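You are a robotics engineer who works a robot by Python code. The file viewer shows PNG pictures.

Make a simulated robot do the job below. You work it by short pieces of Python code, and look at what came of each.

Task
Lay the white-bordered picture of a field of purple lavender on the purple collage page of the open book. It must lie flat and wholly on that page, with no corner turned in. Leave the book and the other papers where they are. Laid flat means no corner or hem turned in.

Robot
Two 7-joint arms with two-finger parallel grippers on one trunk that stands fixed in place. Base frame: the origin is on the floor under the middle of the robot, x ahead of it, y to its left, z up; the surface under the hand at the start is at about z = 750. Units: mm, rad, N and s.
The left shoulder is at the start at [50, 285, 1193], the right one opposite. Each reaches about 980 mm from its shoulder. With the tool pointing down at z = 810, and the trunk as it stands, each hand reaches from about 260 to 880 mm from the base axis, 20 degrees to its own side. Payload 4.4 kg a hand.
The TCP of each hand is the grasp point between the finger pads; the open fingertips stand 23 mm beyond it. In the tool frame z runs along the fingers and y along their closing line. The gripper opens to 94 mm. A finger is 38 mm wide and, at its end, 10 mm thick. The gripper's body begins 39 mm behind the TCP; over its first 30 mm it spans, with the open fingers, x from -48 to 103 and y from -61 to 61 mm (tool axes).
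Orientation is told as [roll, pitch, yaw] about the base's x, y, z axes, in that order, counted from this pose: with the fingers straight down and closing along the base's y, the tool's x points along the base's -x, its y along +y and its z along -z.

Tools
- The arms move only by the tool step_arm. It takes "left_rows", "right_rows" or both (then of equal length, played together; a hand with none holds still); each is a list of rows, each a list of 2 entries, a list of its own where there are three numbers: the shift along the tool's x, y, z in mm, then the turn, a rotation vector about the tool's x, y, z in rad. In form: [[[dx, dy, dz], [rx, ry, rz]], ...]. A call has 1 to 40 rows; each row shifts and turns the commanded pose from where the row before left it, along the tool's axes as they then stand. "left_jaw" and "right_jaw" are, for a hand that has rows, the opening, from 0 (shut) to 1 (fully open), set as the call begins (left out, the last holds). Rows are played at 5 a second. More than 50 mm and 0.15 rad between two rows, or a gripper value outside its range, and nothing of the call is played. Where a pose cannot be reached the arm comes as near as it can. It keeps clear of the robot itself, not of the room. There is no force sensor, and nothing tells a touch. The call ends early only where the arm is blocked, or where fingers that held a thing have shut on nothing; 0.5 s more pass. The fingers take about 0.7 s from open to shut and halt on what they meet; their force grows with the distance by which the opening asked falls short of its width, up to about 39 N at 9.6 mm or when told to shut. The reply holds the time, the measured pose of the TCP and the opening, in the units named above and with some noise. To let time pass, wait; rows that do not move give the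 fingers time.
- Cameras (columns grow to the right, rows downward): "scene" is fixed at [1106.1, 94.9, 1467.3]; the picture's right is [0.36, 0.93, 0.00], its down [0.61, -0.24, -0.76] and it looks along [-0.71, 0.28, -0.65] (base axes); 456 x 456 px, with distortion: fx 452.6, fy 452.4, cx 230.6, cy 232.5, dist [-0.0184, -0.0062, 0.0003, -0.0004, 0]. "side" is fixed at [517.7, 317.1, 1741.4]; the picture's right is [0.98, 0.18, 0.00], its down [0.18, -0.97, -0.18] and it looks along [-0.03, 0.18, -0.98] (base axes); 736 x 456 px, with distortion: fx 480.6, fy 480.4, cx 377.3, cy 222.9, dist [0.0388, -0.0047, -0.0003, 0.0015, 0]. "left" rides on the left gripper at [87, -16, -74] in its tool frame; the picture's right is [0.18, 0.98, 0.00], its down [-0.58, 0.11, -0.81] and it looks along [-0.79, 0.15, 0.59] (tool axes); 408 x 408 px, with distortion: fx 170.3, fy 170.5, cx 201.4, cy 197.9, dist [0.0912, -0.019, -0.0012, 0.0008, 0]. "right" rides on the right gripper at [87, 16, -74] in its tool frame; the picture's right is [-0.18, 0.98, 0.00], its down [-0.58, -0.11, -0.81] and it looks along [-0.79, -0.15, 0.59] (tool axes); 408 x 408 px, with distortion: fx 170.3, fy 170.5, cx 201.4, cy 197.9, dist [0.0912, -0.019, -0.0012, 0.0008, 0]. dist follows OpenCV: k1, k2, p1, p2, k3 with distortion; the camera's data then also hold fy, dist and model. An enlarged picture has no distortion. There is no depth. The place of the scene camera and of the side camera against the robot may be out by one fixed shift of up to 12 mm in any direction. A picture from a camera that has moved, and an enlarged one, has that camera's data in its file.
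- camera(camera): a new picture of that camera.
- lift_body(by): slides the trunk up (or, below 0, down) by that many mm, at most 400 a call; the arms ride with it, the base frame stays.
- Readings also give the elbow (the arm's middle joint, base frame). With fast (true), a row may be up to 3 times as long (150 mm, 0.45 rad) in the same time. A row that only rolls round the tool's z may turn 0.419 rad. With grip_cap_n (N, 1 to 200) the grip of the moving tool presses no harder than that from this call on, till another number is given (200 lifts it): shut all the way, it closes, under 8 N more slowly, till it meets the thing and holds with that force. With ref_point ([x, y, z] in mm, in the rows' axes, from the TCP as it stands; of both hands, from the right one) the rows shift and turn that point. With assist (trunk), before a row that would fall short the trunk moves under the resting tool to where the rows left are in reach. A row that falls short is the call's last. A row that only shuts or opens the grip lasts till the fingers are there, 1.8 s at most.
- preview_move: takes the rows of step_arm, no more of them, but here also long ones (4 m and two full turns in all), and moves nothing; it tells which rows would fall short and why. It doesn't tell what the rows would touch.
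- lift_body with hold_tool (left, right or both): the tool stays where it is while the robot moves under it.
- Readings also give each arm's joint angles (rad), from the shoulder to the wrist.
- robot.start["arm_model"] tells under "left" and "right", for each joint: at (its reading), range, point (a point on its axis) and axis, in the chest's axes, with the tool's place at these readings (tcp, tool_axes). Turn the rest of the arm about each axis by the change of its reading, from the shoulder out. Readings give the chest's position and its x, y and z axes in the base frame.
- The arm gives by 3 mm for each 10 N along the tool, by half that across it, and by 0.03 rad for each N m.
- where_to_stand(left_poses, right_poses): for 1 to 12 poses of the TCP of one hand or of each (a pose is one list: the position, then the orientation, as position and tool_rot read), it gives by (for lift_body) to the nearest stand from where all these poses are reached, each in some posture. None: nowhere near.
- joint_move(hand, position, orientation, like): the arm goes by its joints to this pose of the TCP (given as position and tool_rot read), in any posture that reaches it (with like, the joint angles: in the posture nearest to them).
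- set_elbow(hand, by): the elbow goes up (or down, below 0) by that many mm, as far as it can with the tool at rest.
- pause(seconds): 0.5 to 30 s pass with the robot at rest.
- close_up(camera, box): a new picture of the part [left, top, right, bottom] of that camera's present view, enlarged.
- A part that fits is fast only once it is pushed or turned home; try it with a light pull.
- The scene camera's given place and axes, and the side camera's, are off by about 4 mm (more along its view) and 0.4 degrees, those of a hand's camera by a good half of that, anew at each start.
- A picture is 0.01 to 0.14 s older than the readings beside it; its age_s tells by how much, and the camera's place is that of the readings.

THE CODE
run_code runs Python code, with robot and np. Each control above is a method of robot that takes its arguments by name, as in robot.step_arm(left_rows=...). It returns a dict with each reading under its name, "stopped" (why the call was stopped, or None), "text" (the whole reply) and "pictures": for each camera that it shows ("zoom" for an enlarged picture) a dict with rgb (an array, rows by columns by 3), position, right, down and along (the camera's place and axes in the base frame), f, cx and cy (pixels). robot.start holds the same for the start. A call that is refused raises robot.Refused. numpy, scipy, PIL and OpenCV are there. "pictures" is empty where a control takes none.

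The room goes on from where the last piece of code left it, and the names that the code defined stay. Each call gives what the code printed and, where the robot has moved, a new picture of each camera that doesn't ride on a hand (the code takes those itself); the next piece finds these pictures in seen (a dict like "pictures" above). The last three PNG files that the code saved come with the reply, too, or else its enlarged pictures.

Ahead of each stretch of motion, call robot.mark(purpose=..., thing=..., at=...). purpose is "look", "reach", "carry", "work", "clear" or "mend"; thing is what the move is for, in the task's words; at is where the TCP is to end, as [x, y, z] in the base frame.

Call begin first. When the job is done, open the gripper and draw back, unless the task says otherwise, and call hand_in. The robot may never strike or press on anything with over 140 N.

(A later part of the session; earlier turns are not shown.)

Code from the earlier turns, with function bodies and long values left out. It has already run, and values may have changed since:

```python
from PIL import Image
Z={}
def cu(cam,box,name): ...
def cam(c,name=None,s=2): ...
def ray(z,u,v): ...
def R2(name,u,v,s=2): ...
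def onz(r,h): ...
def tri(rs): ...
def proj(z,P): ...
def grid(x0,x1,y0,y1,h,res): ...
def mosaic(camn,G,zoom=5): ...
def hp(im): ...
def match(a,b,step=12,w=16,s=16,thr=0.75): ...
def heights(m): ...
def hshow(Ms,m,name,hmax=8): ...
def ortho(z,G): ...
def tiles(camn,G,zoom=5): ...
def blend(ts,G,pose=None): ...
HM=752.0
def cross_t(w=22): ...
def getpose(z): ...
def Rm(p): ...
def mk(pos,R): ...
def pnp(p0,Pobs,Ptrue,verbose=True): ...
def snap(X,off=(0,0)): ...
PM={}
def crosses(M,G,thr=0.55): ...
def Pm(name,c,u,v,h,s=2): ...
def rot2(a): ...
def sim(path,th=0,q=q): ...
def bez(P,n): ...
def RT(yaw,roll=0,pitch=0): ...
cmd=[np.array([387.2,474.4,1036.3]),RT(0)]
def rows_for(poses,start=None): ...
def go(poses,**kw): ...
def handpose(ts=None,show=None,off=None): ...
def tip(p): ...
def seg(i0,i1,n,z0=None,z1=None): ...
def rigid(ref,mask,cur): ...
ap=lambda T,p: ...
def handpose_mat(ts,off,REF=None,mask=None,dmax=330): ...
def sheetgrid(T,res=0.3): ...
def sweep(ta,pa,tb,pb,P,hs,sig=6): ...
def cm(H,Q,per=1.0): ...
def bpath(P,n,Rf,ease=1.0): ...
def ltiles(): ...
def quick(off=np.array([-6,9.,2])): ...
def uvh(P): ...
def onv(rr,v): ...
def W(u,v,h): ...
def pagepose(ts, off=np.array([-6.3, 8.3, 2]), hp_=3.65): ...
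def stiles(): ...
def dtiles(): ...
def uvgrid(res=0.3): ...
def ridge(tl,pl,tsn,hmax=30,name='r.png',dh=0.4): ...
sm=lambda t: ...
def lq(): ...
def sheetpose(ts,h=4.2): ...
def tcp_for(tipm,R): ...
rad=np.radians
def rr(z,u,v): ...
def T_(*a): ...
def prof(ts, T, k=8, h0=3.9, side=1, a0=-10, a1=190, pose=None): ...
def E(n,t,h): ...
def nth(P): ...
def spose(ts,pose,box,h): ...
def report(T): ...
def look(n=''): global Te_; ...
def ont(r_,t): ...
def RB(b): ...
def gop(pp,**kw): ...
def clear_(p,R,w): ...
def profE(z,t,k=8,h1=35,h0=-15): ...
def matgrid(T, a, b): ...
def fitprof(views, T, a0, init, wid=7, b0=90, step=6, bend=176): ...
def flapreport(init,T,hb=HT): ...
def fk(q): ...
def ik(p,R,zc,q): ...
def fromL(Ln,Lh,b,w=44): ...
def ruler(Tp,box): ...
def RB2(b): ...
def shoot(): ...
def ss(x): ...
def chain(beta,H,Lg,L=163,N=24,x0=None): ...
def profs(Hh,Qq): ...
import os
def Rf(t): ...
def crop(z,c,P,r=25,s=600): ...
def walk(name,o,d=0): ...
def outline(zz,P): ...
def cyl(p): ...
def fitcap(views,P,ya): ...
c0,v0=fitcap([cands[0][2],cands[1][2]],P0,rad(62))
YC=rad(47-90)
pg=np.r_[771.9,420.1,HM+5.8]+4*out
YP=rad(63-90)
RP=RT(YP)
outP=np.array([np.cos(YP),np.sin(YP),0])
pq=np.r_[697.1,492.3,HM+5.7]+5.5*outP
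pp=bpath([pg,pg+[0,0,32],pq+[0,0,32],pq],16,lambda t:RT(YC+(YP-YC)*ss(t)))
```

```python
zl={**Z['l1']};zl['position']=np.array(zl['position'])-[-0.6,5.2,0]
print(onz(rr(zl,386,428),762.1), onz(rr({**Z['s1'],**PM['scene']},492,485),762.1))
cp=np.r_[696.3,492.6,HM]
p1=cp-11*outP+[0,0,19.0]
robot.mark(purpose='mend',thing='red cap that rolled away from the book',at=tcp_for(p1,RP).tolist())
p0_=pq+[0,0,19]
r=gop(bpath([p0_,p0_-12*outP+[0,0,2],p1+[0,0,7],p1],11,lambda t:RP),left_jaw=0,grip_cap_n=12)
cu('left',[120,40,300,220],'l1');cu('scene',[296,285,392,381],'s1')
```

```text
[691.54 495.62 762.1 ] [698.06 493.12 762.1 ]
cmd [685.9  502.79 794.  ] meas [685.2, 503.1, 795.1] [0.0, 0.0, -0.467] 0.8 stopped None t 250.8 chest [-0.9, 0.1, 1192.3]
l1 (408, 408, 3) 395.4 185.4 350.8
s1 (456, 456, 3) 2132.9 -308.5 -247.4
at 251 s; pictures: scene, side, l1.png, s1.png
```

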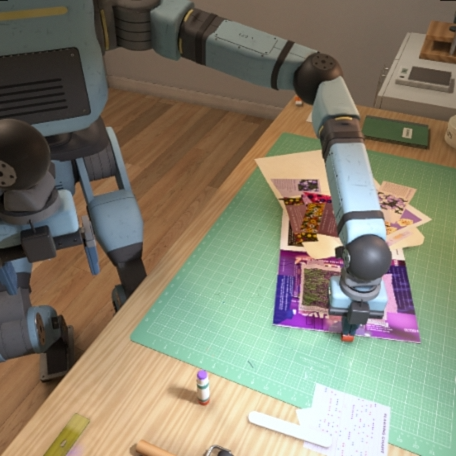

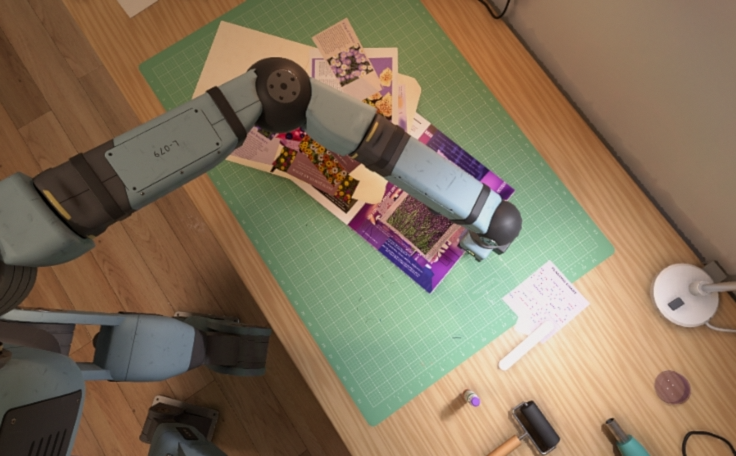

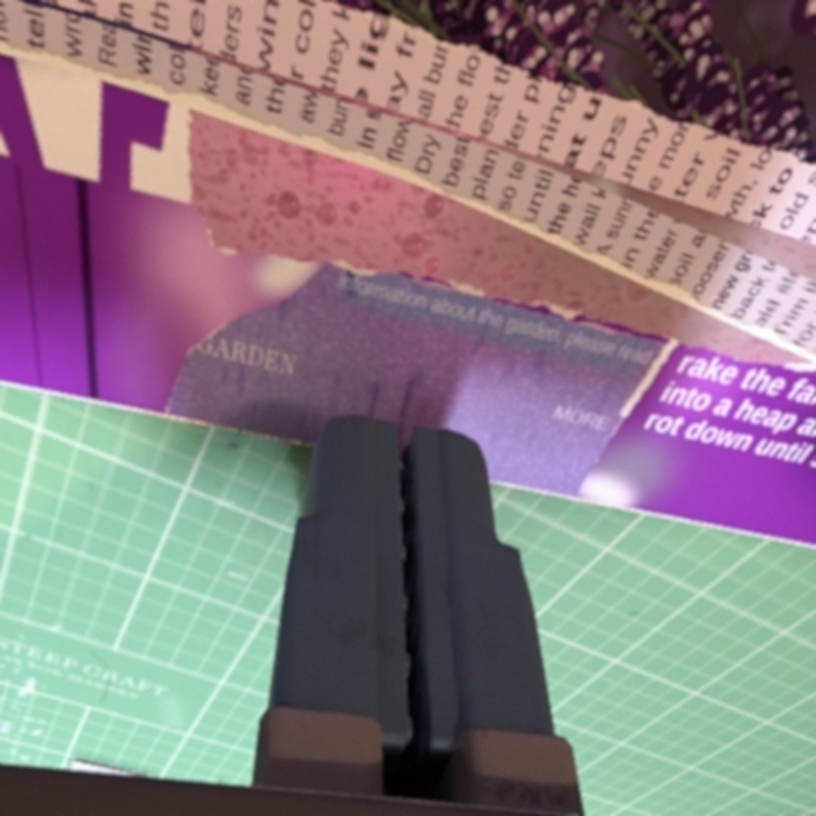

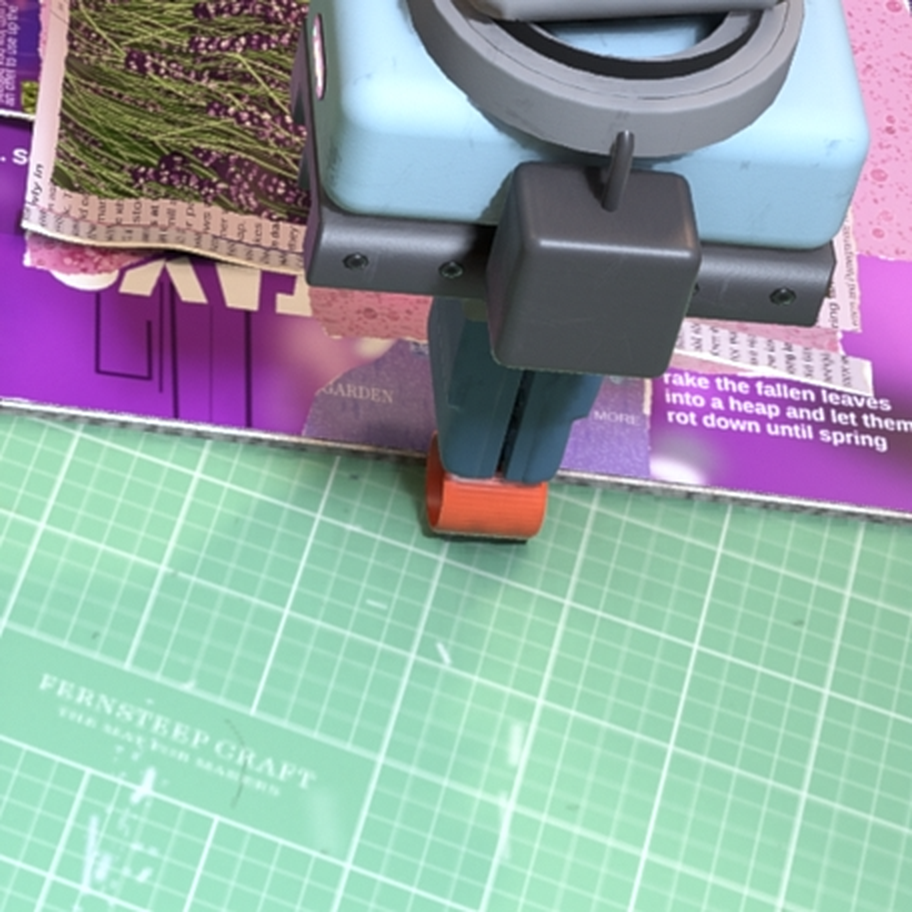

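```python
capA=onz(rr({**Z['s1'],**PM['scene']},485,535),762.1)
p2=p1+44*outP+[0,0,-0.3]
robot.mark(purpose='mend',thing='red cap that rolled away from the book',at=tcp_for(p2,RP).tolist())
r=gop([(p1+44*outP*ss(i/10)+[0,0,-0.3],RP) for i in range(1,11)])
cu('left',[120,40,300,220],'l1');cu('scene',[296,285,392,381],'s1')
```

```text
cmd [725.1  482.82 793.7 ] meas [723.7, 483.6, 794.0] [0.0, 0.002, -0.467] 0.6 stopped None t 253.0 chest [0.6, 0.2, 1193.2]
l1 (408, 408, 3) 395.4 185.4 350.8
s1 (456, 456, 3) 2132.9 -308.5 -247.4
at 253 s; pictures: scene, side, l1.png, s1.png
```

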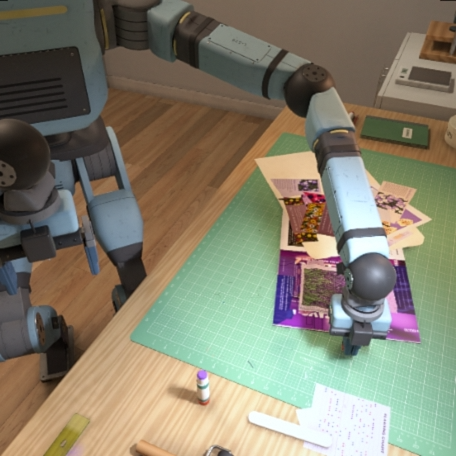

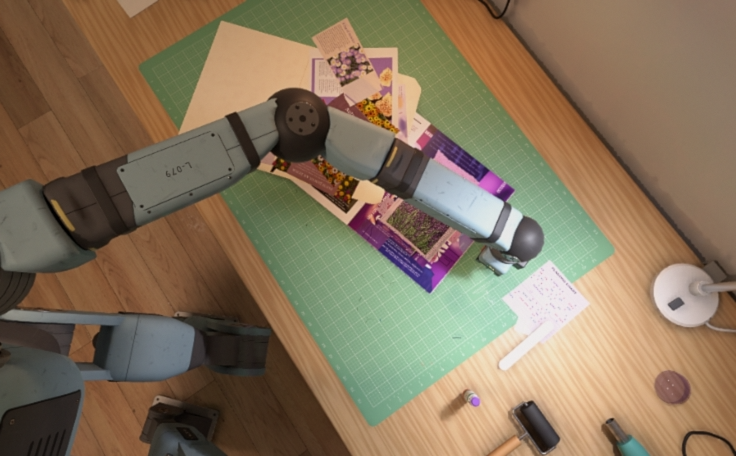

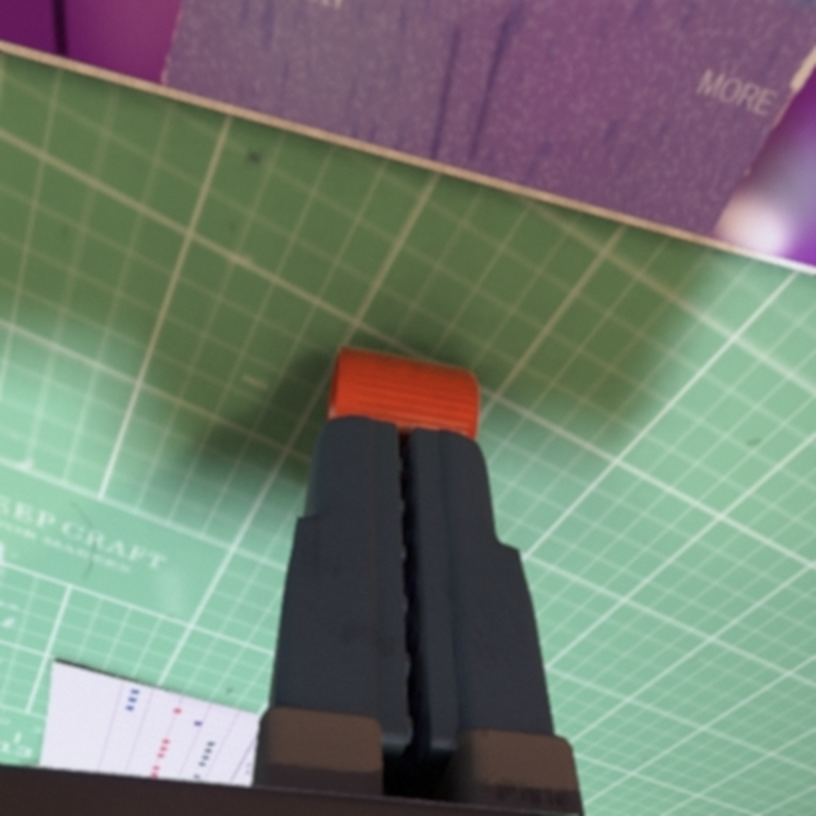

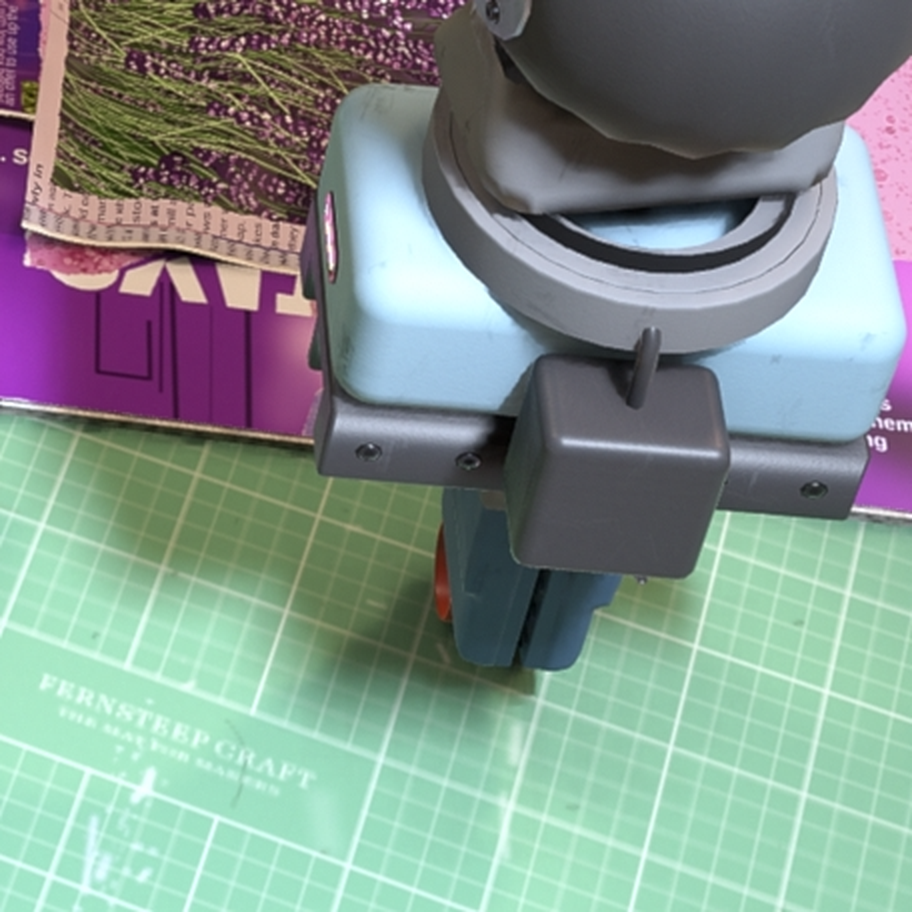

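```python
pend=np.array([500,325,950.]);Rend=RT(rad(-15))
p3=p2+[0,0,14]
pp1=[(p2+[0,0,h],RP) for h in (0.6,1.8,4,8.5,14)]
pp2=bpath([p3,p3+[0,0,110],pend+[90,65,-10],pend],16,lambda t:RT(YP+(rad(-15)-YP)*t))
t=robot.preview_move(left_rows=rows_for([(tcp_for(p,R),R) for p,R in pp1+pp2]))['text'];print(t)
if t.startswith('every row'):
    robot.mark(purpose='clear',thing='red cap and open book',at=tcp_for(pend,Rend).tolist())
    r=gop(pp1)
    r=gop(pp2,left_jaw=1)
    dt=dtiles();st=stiles()
    Hh,Qq=ridge(dt,PM['side'],st,hmax=16);profs(Hh,Qq);sheetpose(st)
    cu('scene',[262,220,432,390],'s1');cu('side',[330,110,540,310],'s2')
```

```text
every row is in reach
cmd [725.1  482.82 807.7 ] meas [724.0, 483.2, 808.2] [0.002, 0.0, -0.467] 0.6 stopped None t 254.3 chest [0.6, 0.2, 1193.2]
cmd [499.4 330.2 973. ] meas [500.8, 330.1, 973.9] [-0.001, -0.001, -0.257] 93.3 stopped None t 258.0 chest [0.8, 0.3, 1193.7]
u       -86   -80   -74   -68   -62   -56   -50   -44   -38   -32   -26   -20   -14    -8    -2     4    10    16    22    28    34
v -50   2.8   1.6   1.8     -   5.8   6.1   5.0   4.1   3.7   3.5   3.3   2.9   2.5   2.0   1.7   1.4   1.1   0.9   0.8   0.8   1.1
v -25   2.8   1.3   1.2   2.0   3.1   4.5   5.6   6.0   5.5   4.6   3.6   2.8   2.2   1.7   1.2   0.8   0.6   0.4   0.3   0.3   0.6
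v   0   2.6   1.3   1.1   1.3   1.6   2.4   4.2   5.1   5.2   4.3   3.4   2.6   1.9   1.4   0.8   0.6   0.4   0.3   0.2   0.2   0.3
v  25   2.6   1.0   0.8   1.0   1.5   2.8   4.1   4.4   4.0   3.4   2.7   2.1   1.6   1.1   0.7   0.5   0.3   0.3   0.2   0.2   0.2
v  50   1.7   0.9   1.2   2.1   3.3   3.8   3.5   2.5   1.8   1.8   1.8   1.5   1.2   0.9   0.7   0.5   0.4   0.3   0.3   0.2   0.2
inl 817 scale 1.0023 rot 11.76
  flat corners uv [[86.7, -59.5], [81.4, 69.9], [-95.6, 63.8], [-93.3, -65.4]]
s1 (456, 456, 3) 1204.1 -83.6 33.7
s2 (454, 736, 3) 1093.3 237.7 256.3
at 258 s; pictures: scene, side, r.png, s1.png, s2.png
```

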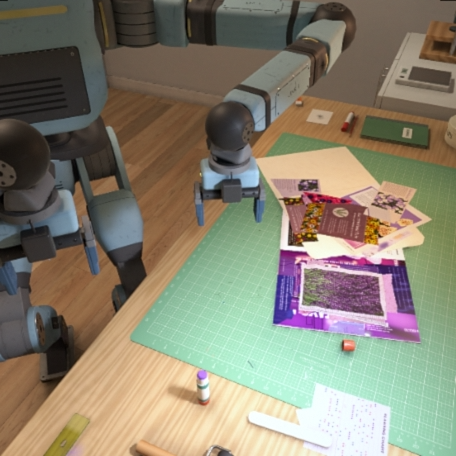

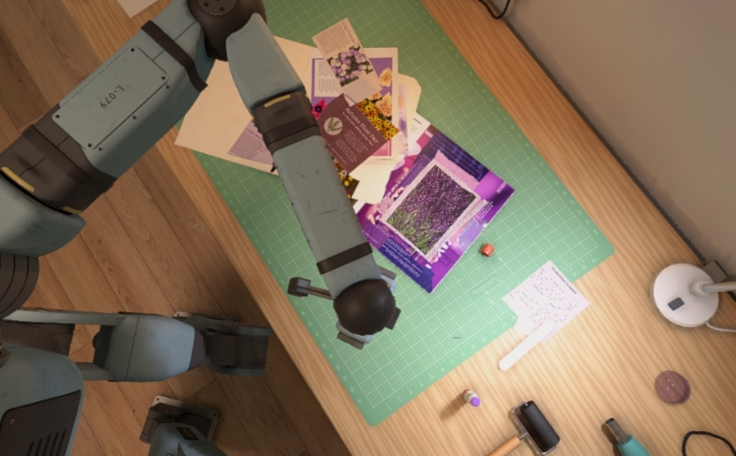

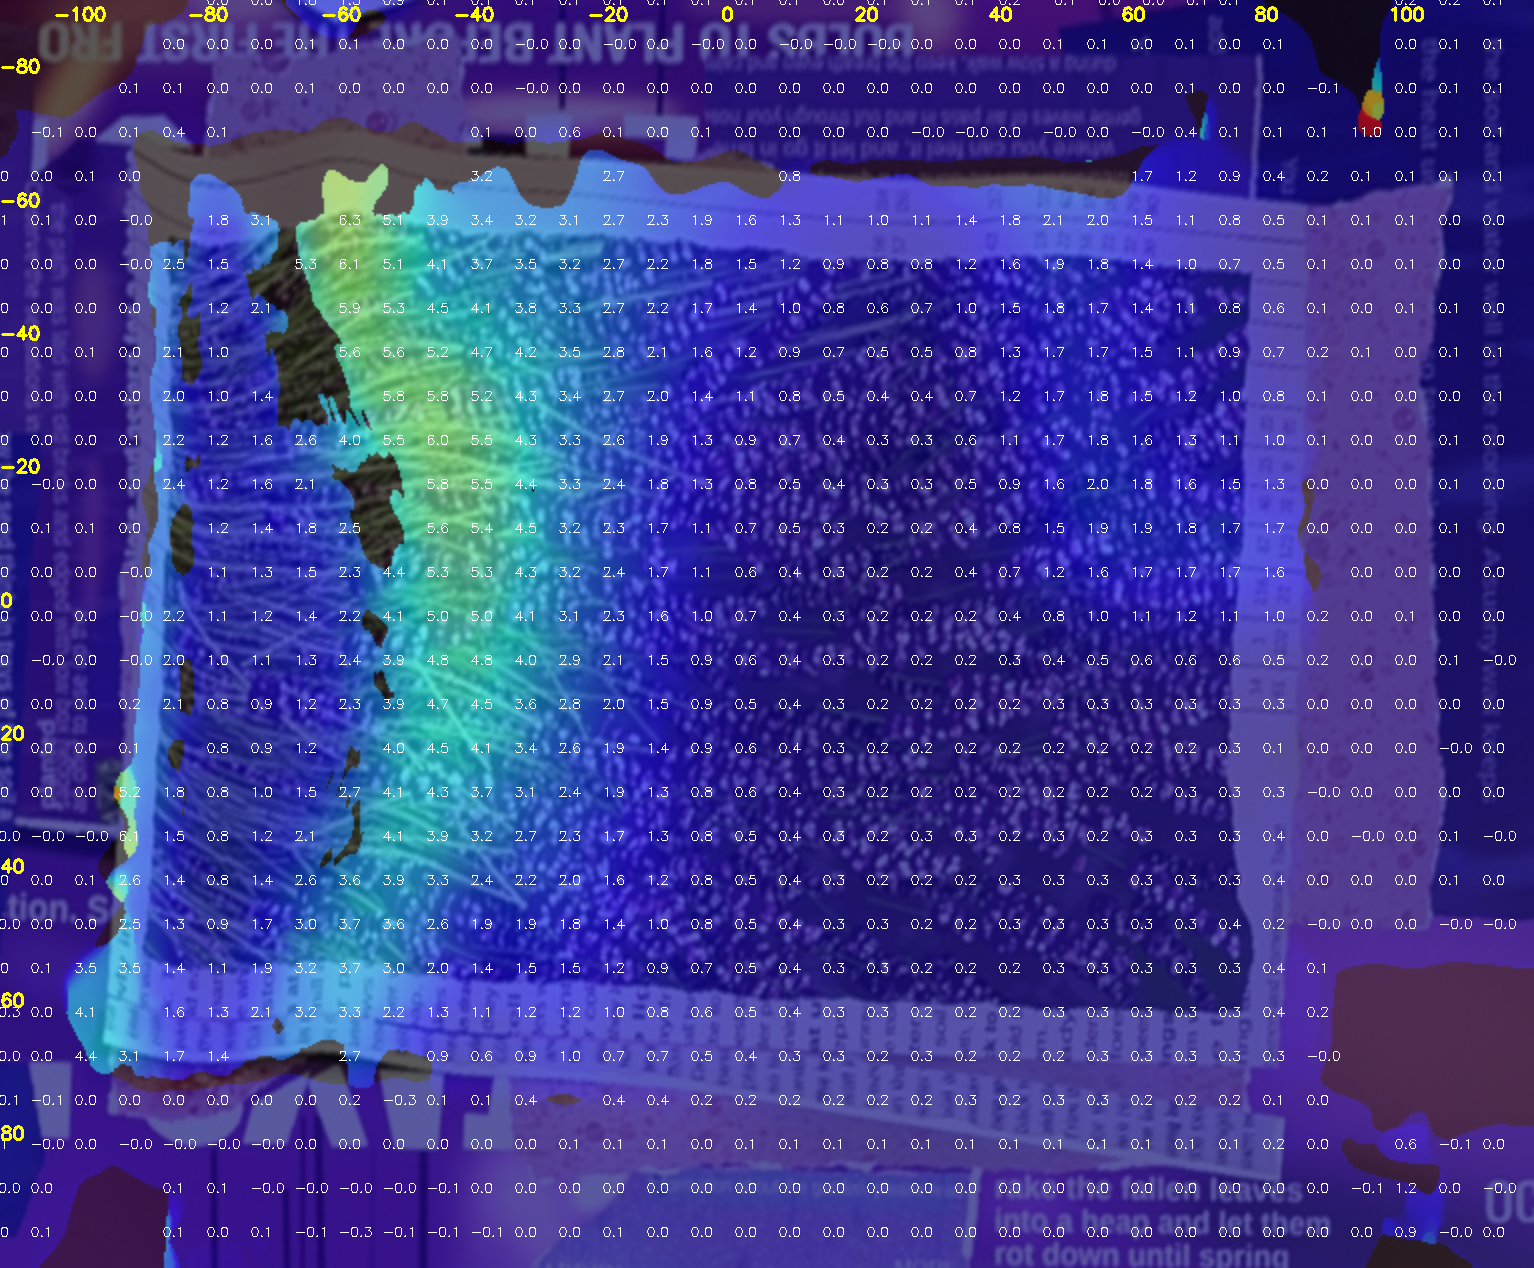

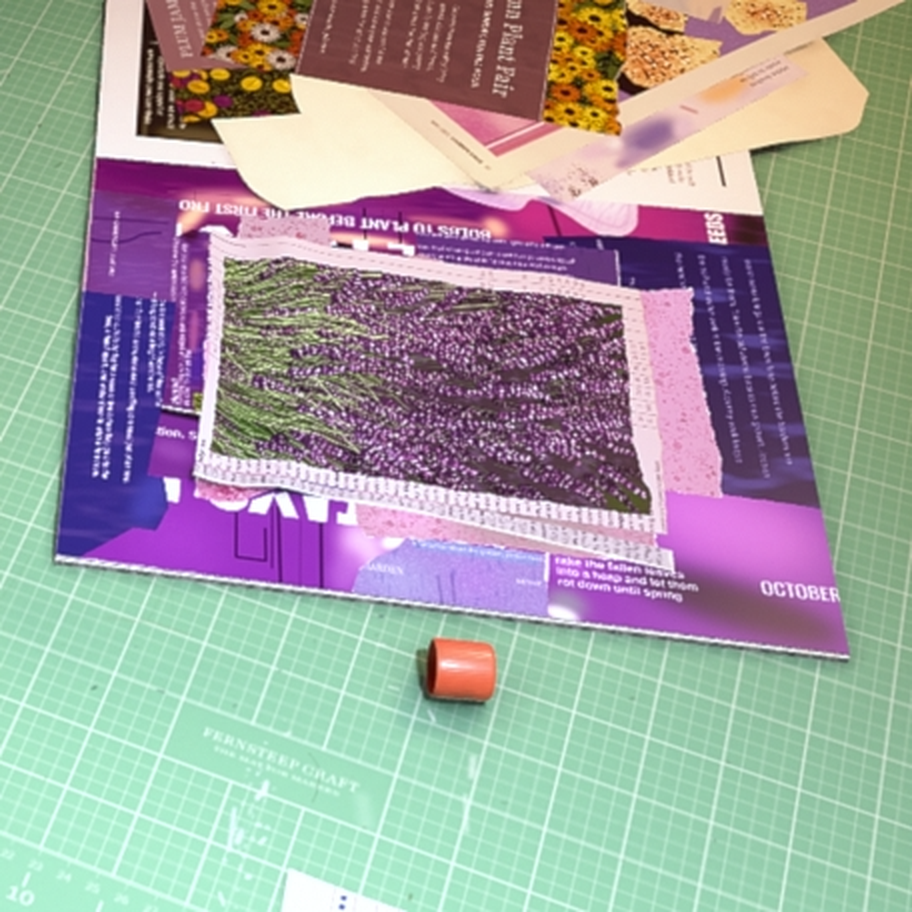

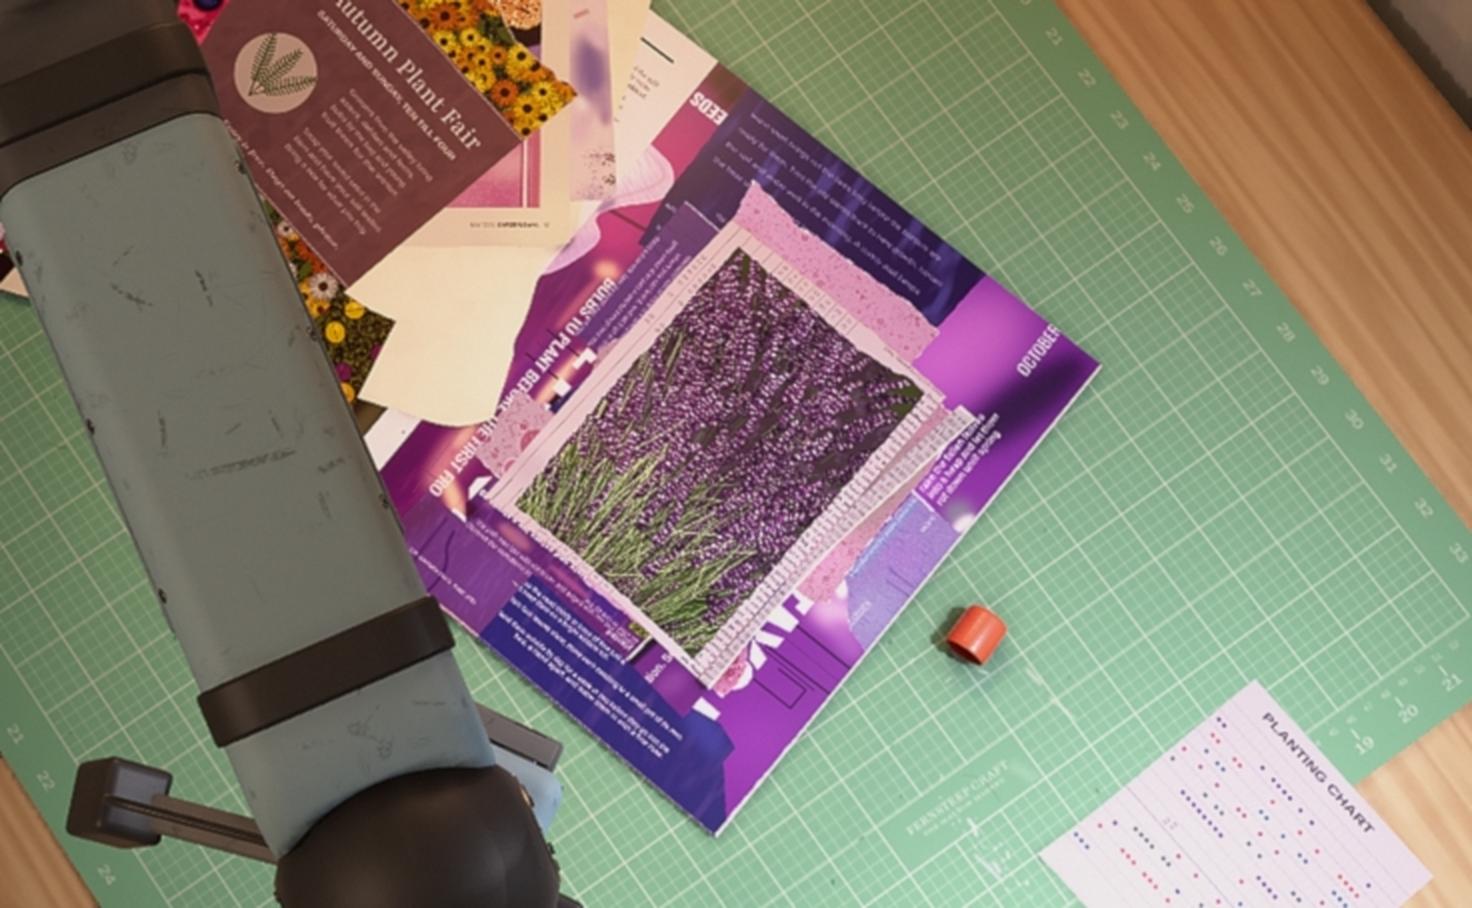

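```python
cu('side',[426,211,548,287],'c1');cu('scene',[310,307,386,383],'c2')
c2_,v2=fitcap([{**Z['c2'],**PM['scene']},{**Z['c1'],**PM['side']}],np.r_[716,482.5,762.2],rad(63))
print('cap off by',np.linalg.norm(c2_[:2]-c0[:2]))
os.remove('c1.png');os.remove('c2.png')
for c in ('side','scene'):
    a=robot.start['pictures'][c]['rgb'];b=robot.camera(camera=c)['pictures'][c]['rgb']
    im=Image.fromarray(np.vstack([a,b]) if c=='side' else np.hstack([a,b]));im.resize((int(im.width*1.7),int(im.height*1.7)),Image.LANCZOS).save('cmp_'+c+'.png')
```

```text
c1 (454, 736, 3) 2873.1 -284.4 71.3
c2 (456, 456, 3) 2693.2 -473.4 -444.1
[716.56 482.55 762.5 ] 62.82801351874311 [ 9.66 20.72  2.26] 0.8628037181984534
cap off by 21.781260803448625
at 258 s; pictures: cmp_side.png, cmp_scene.png
```

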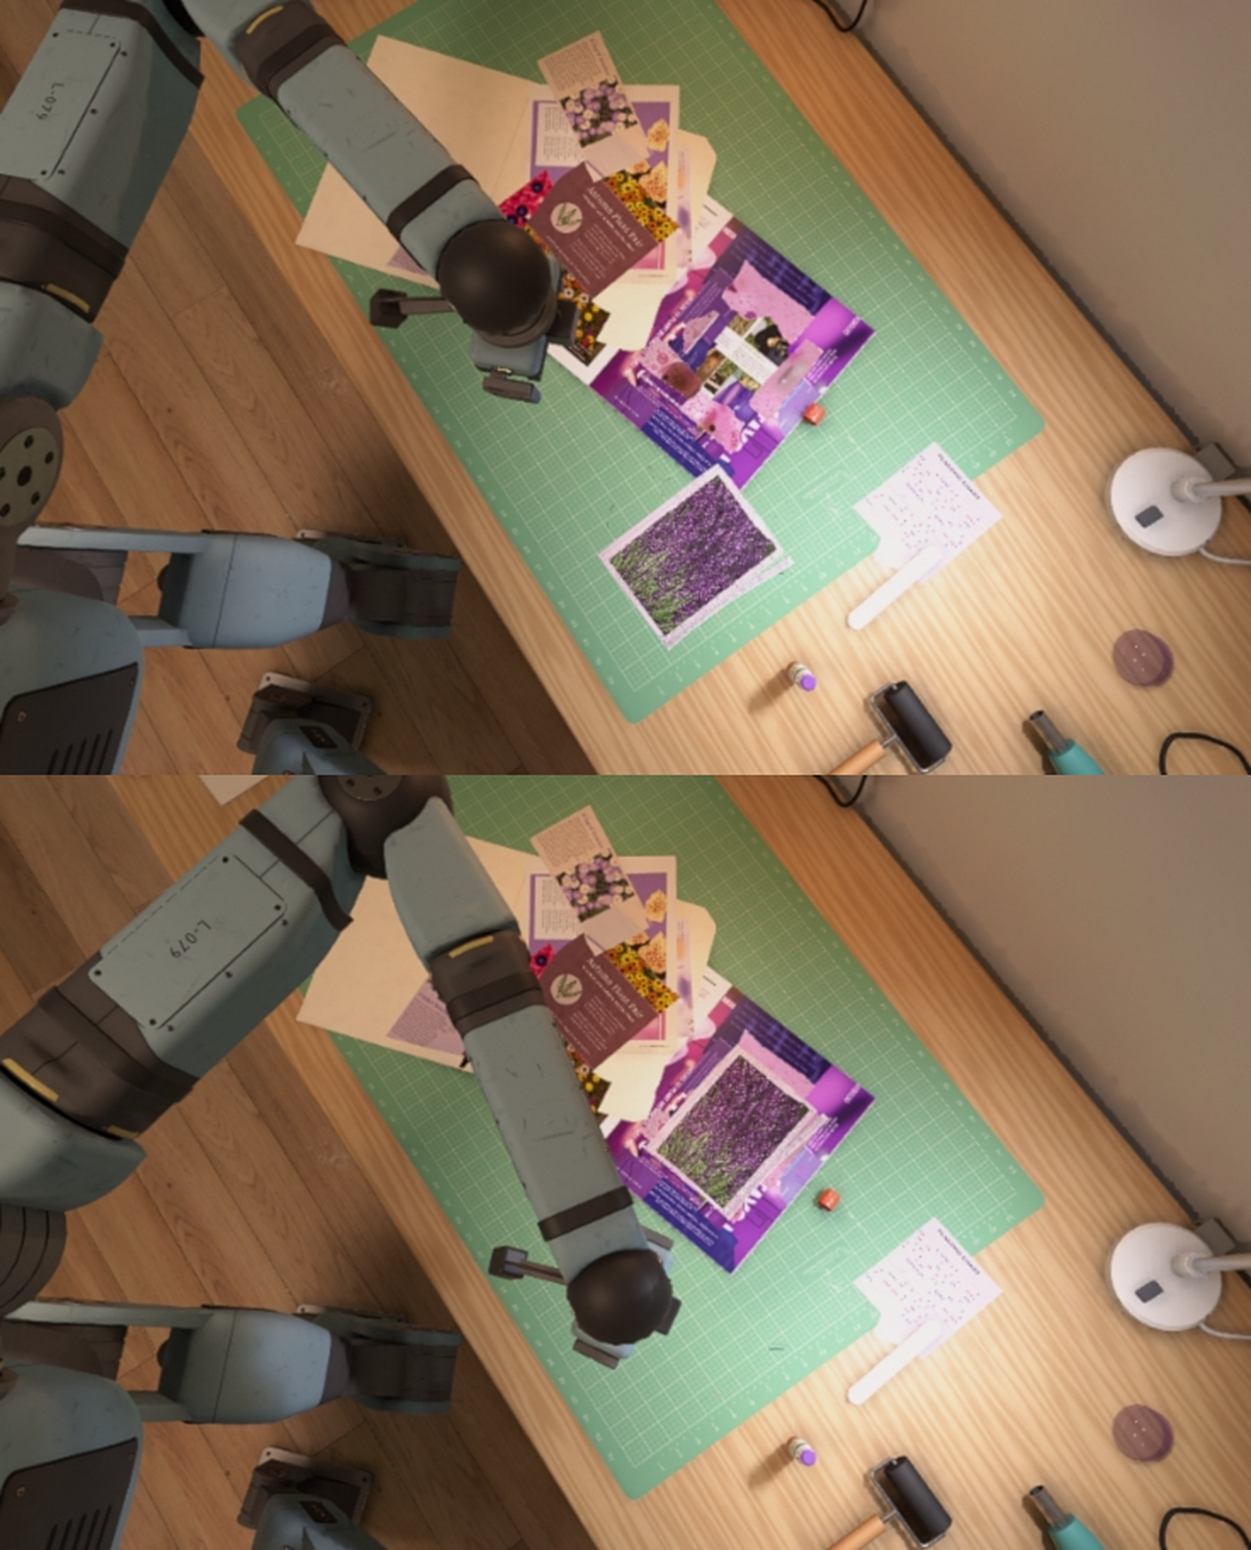

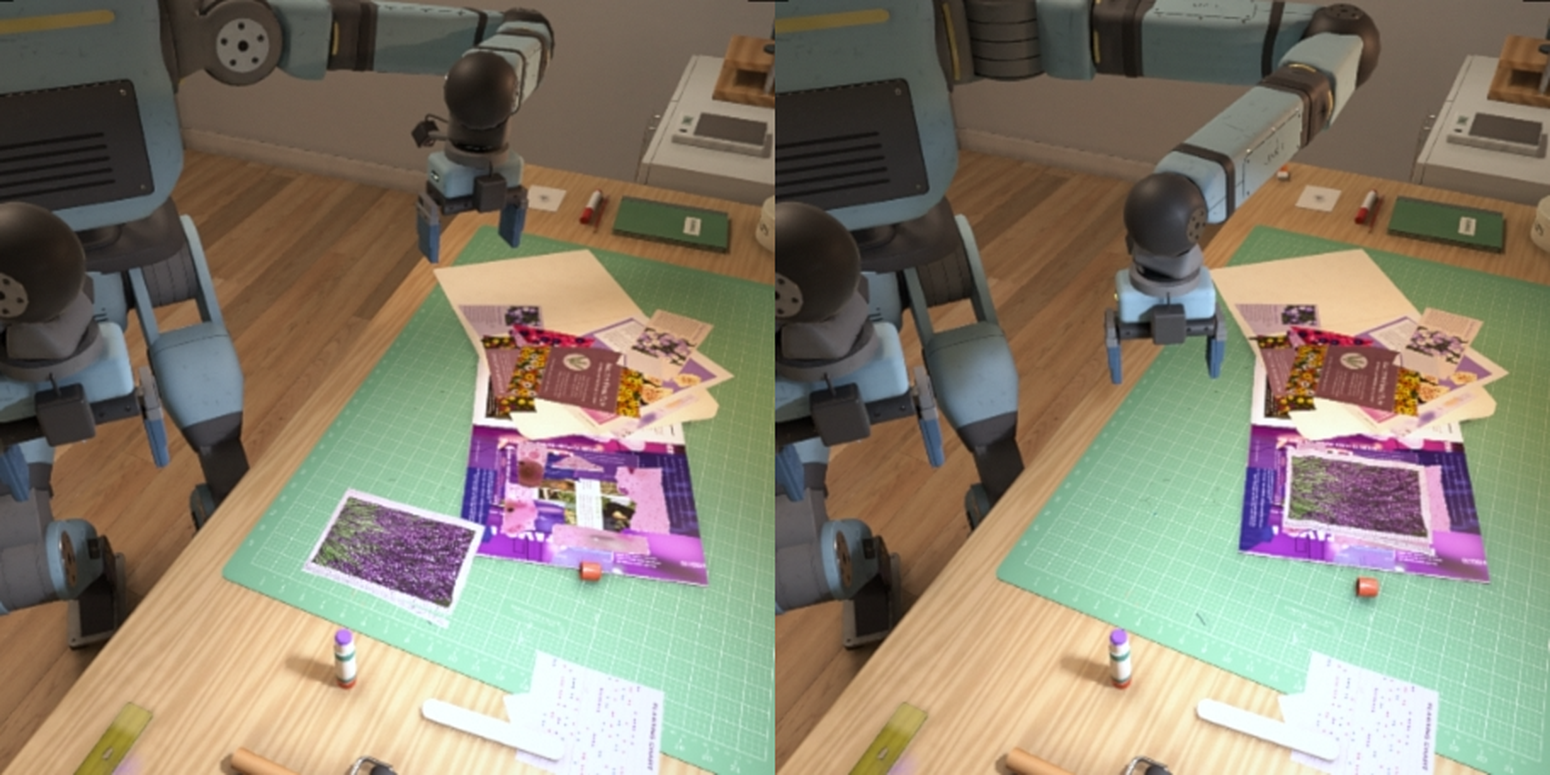

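Request:
hand_in()

```text
Handed in.
```

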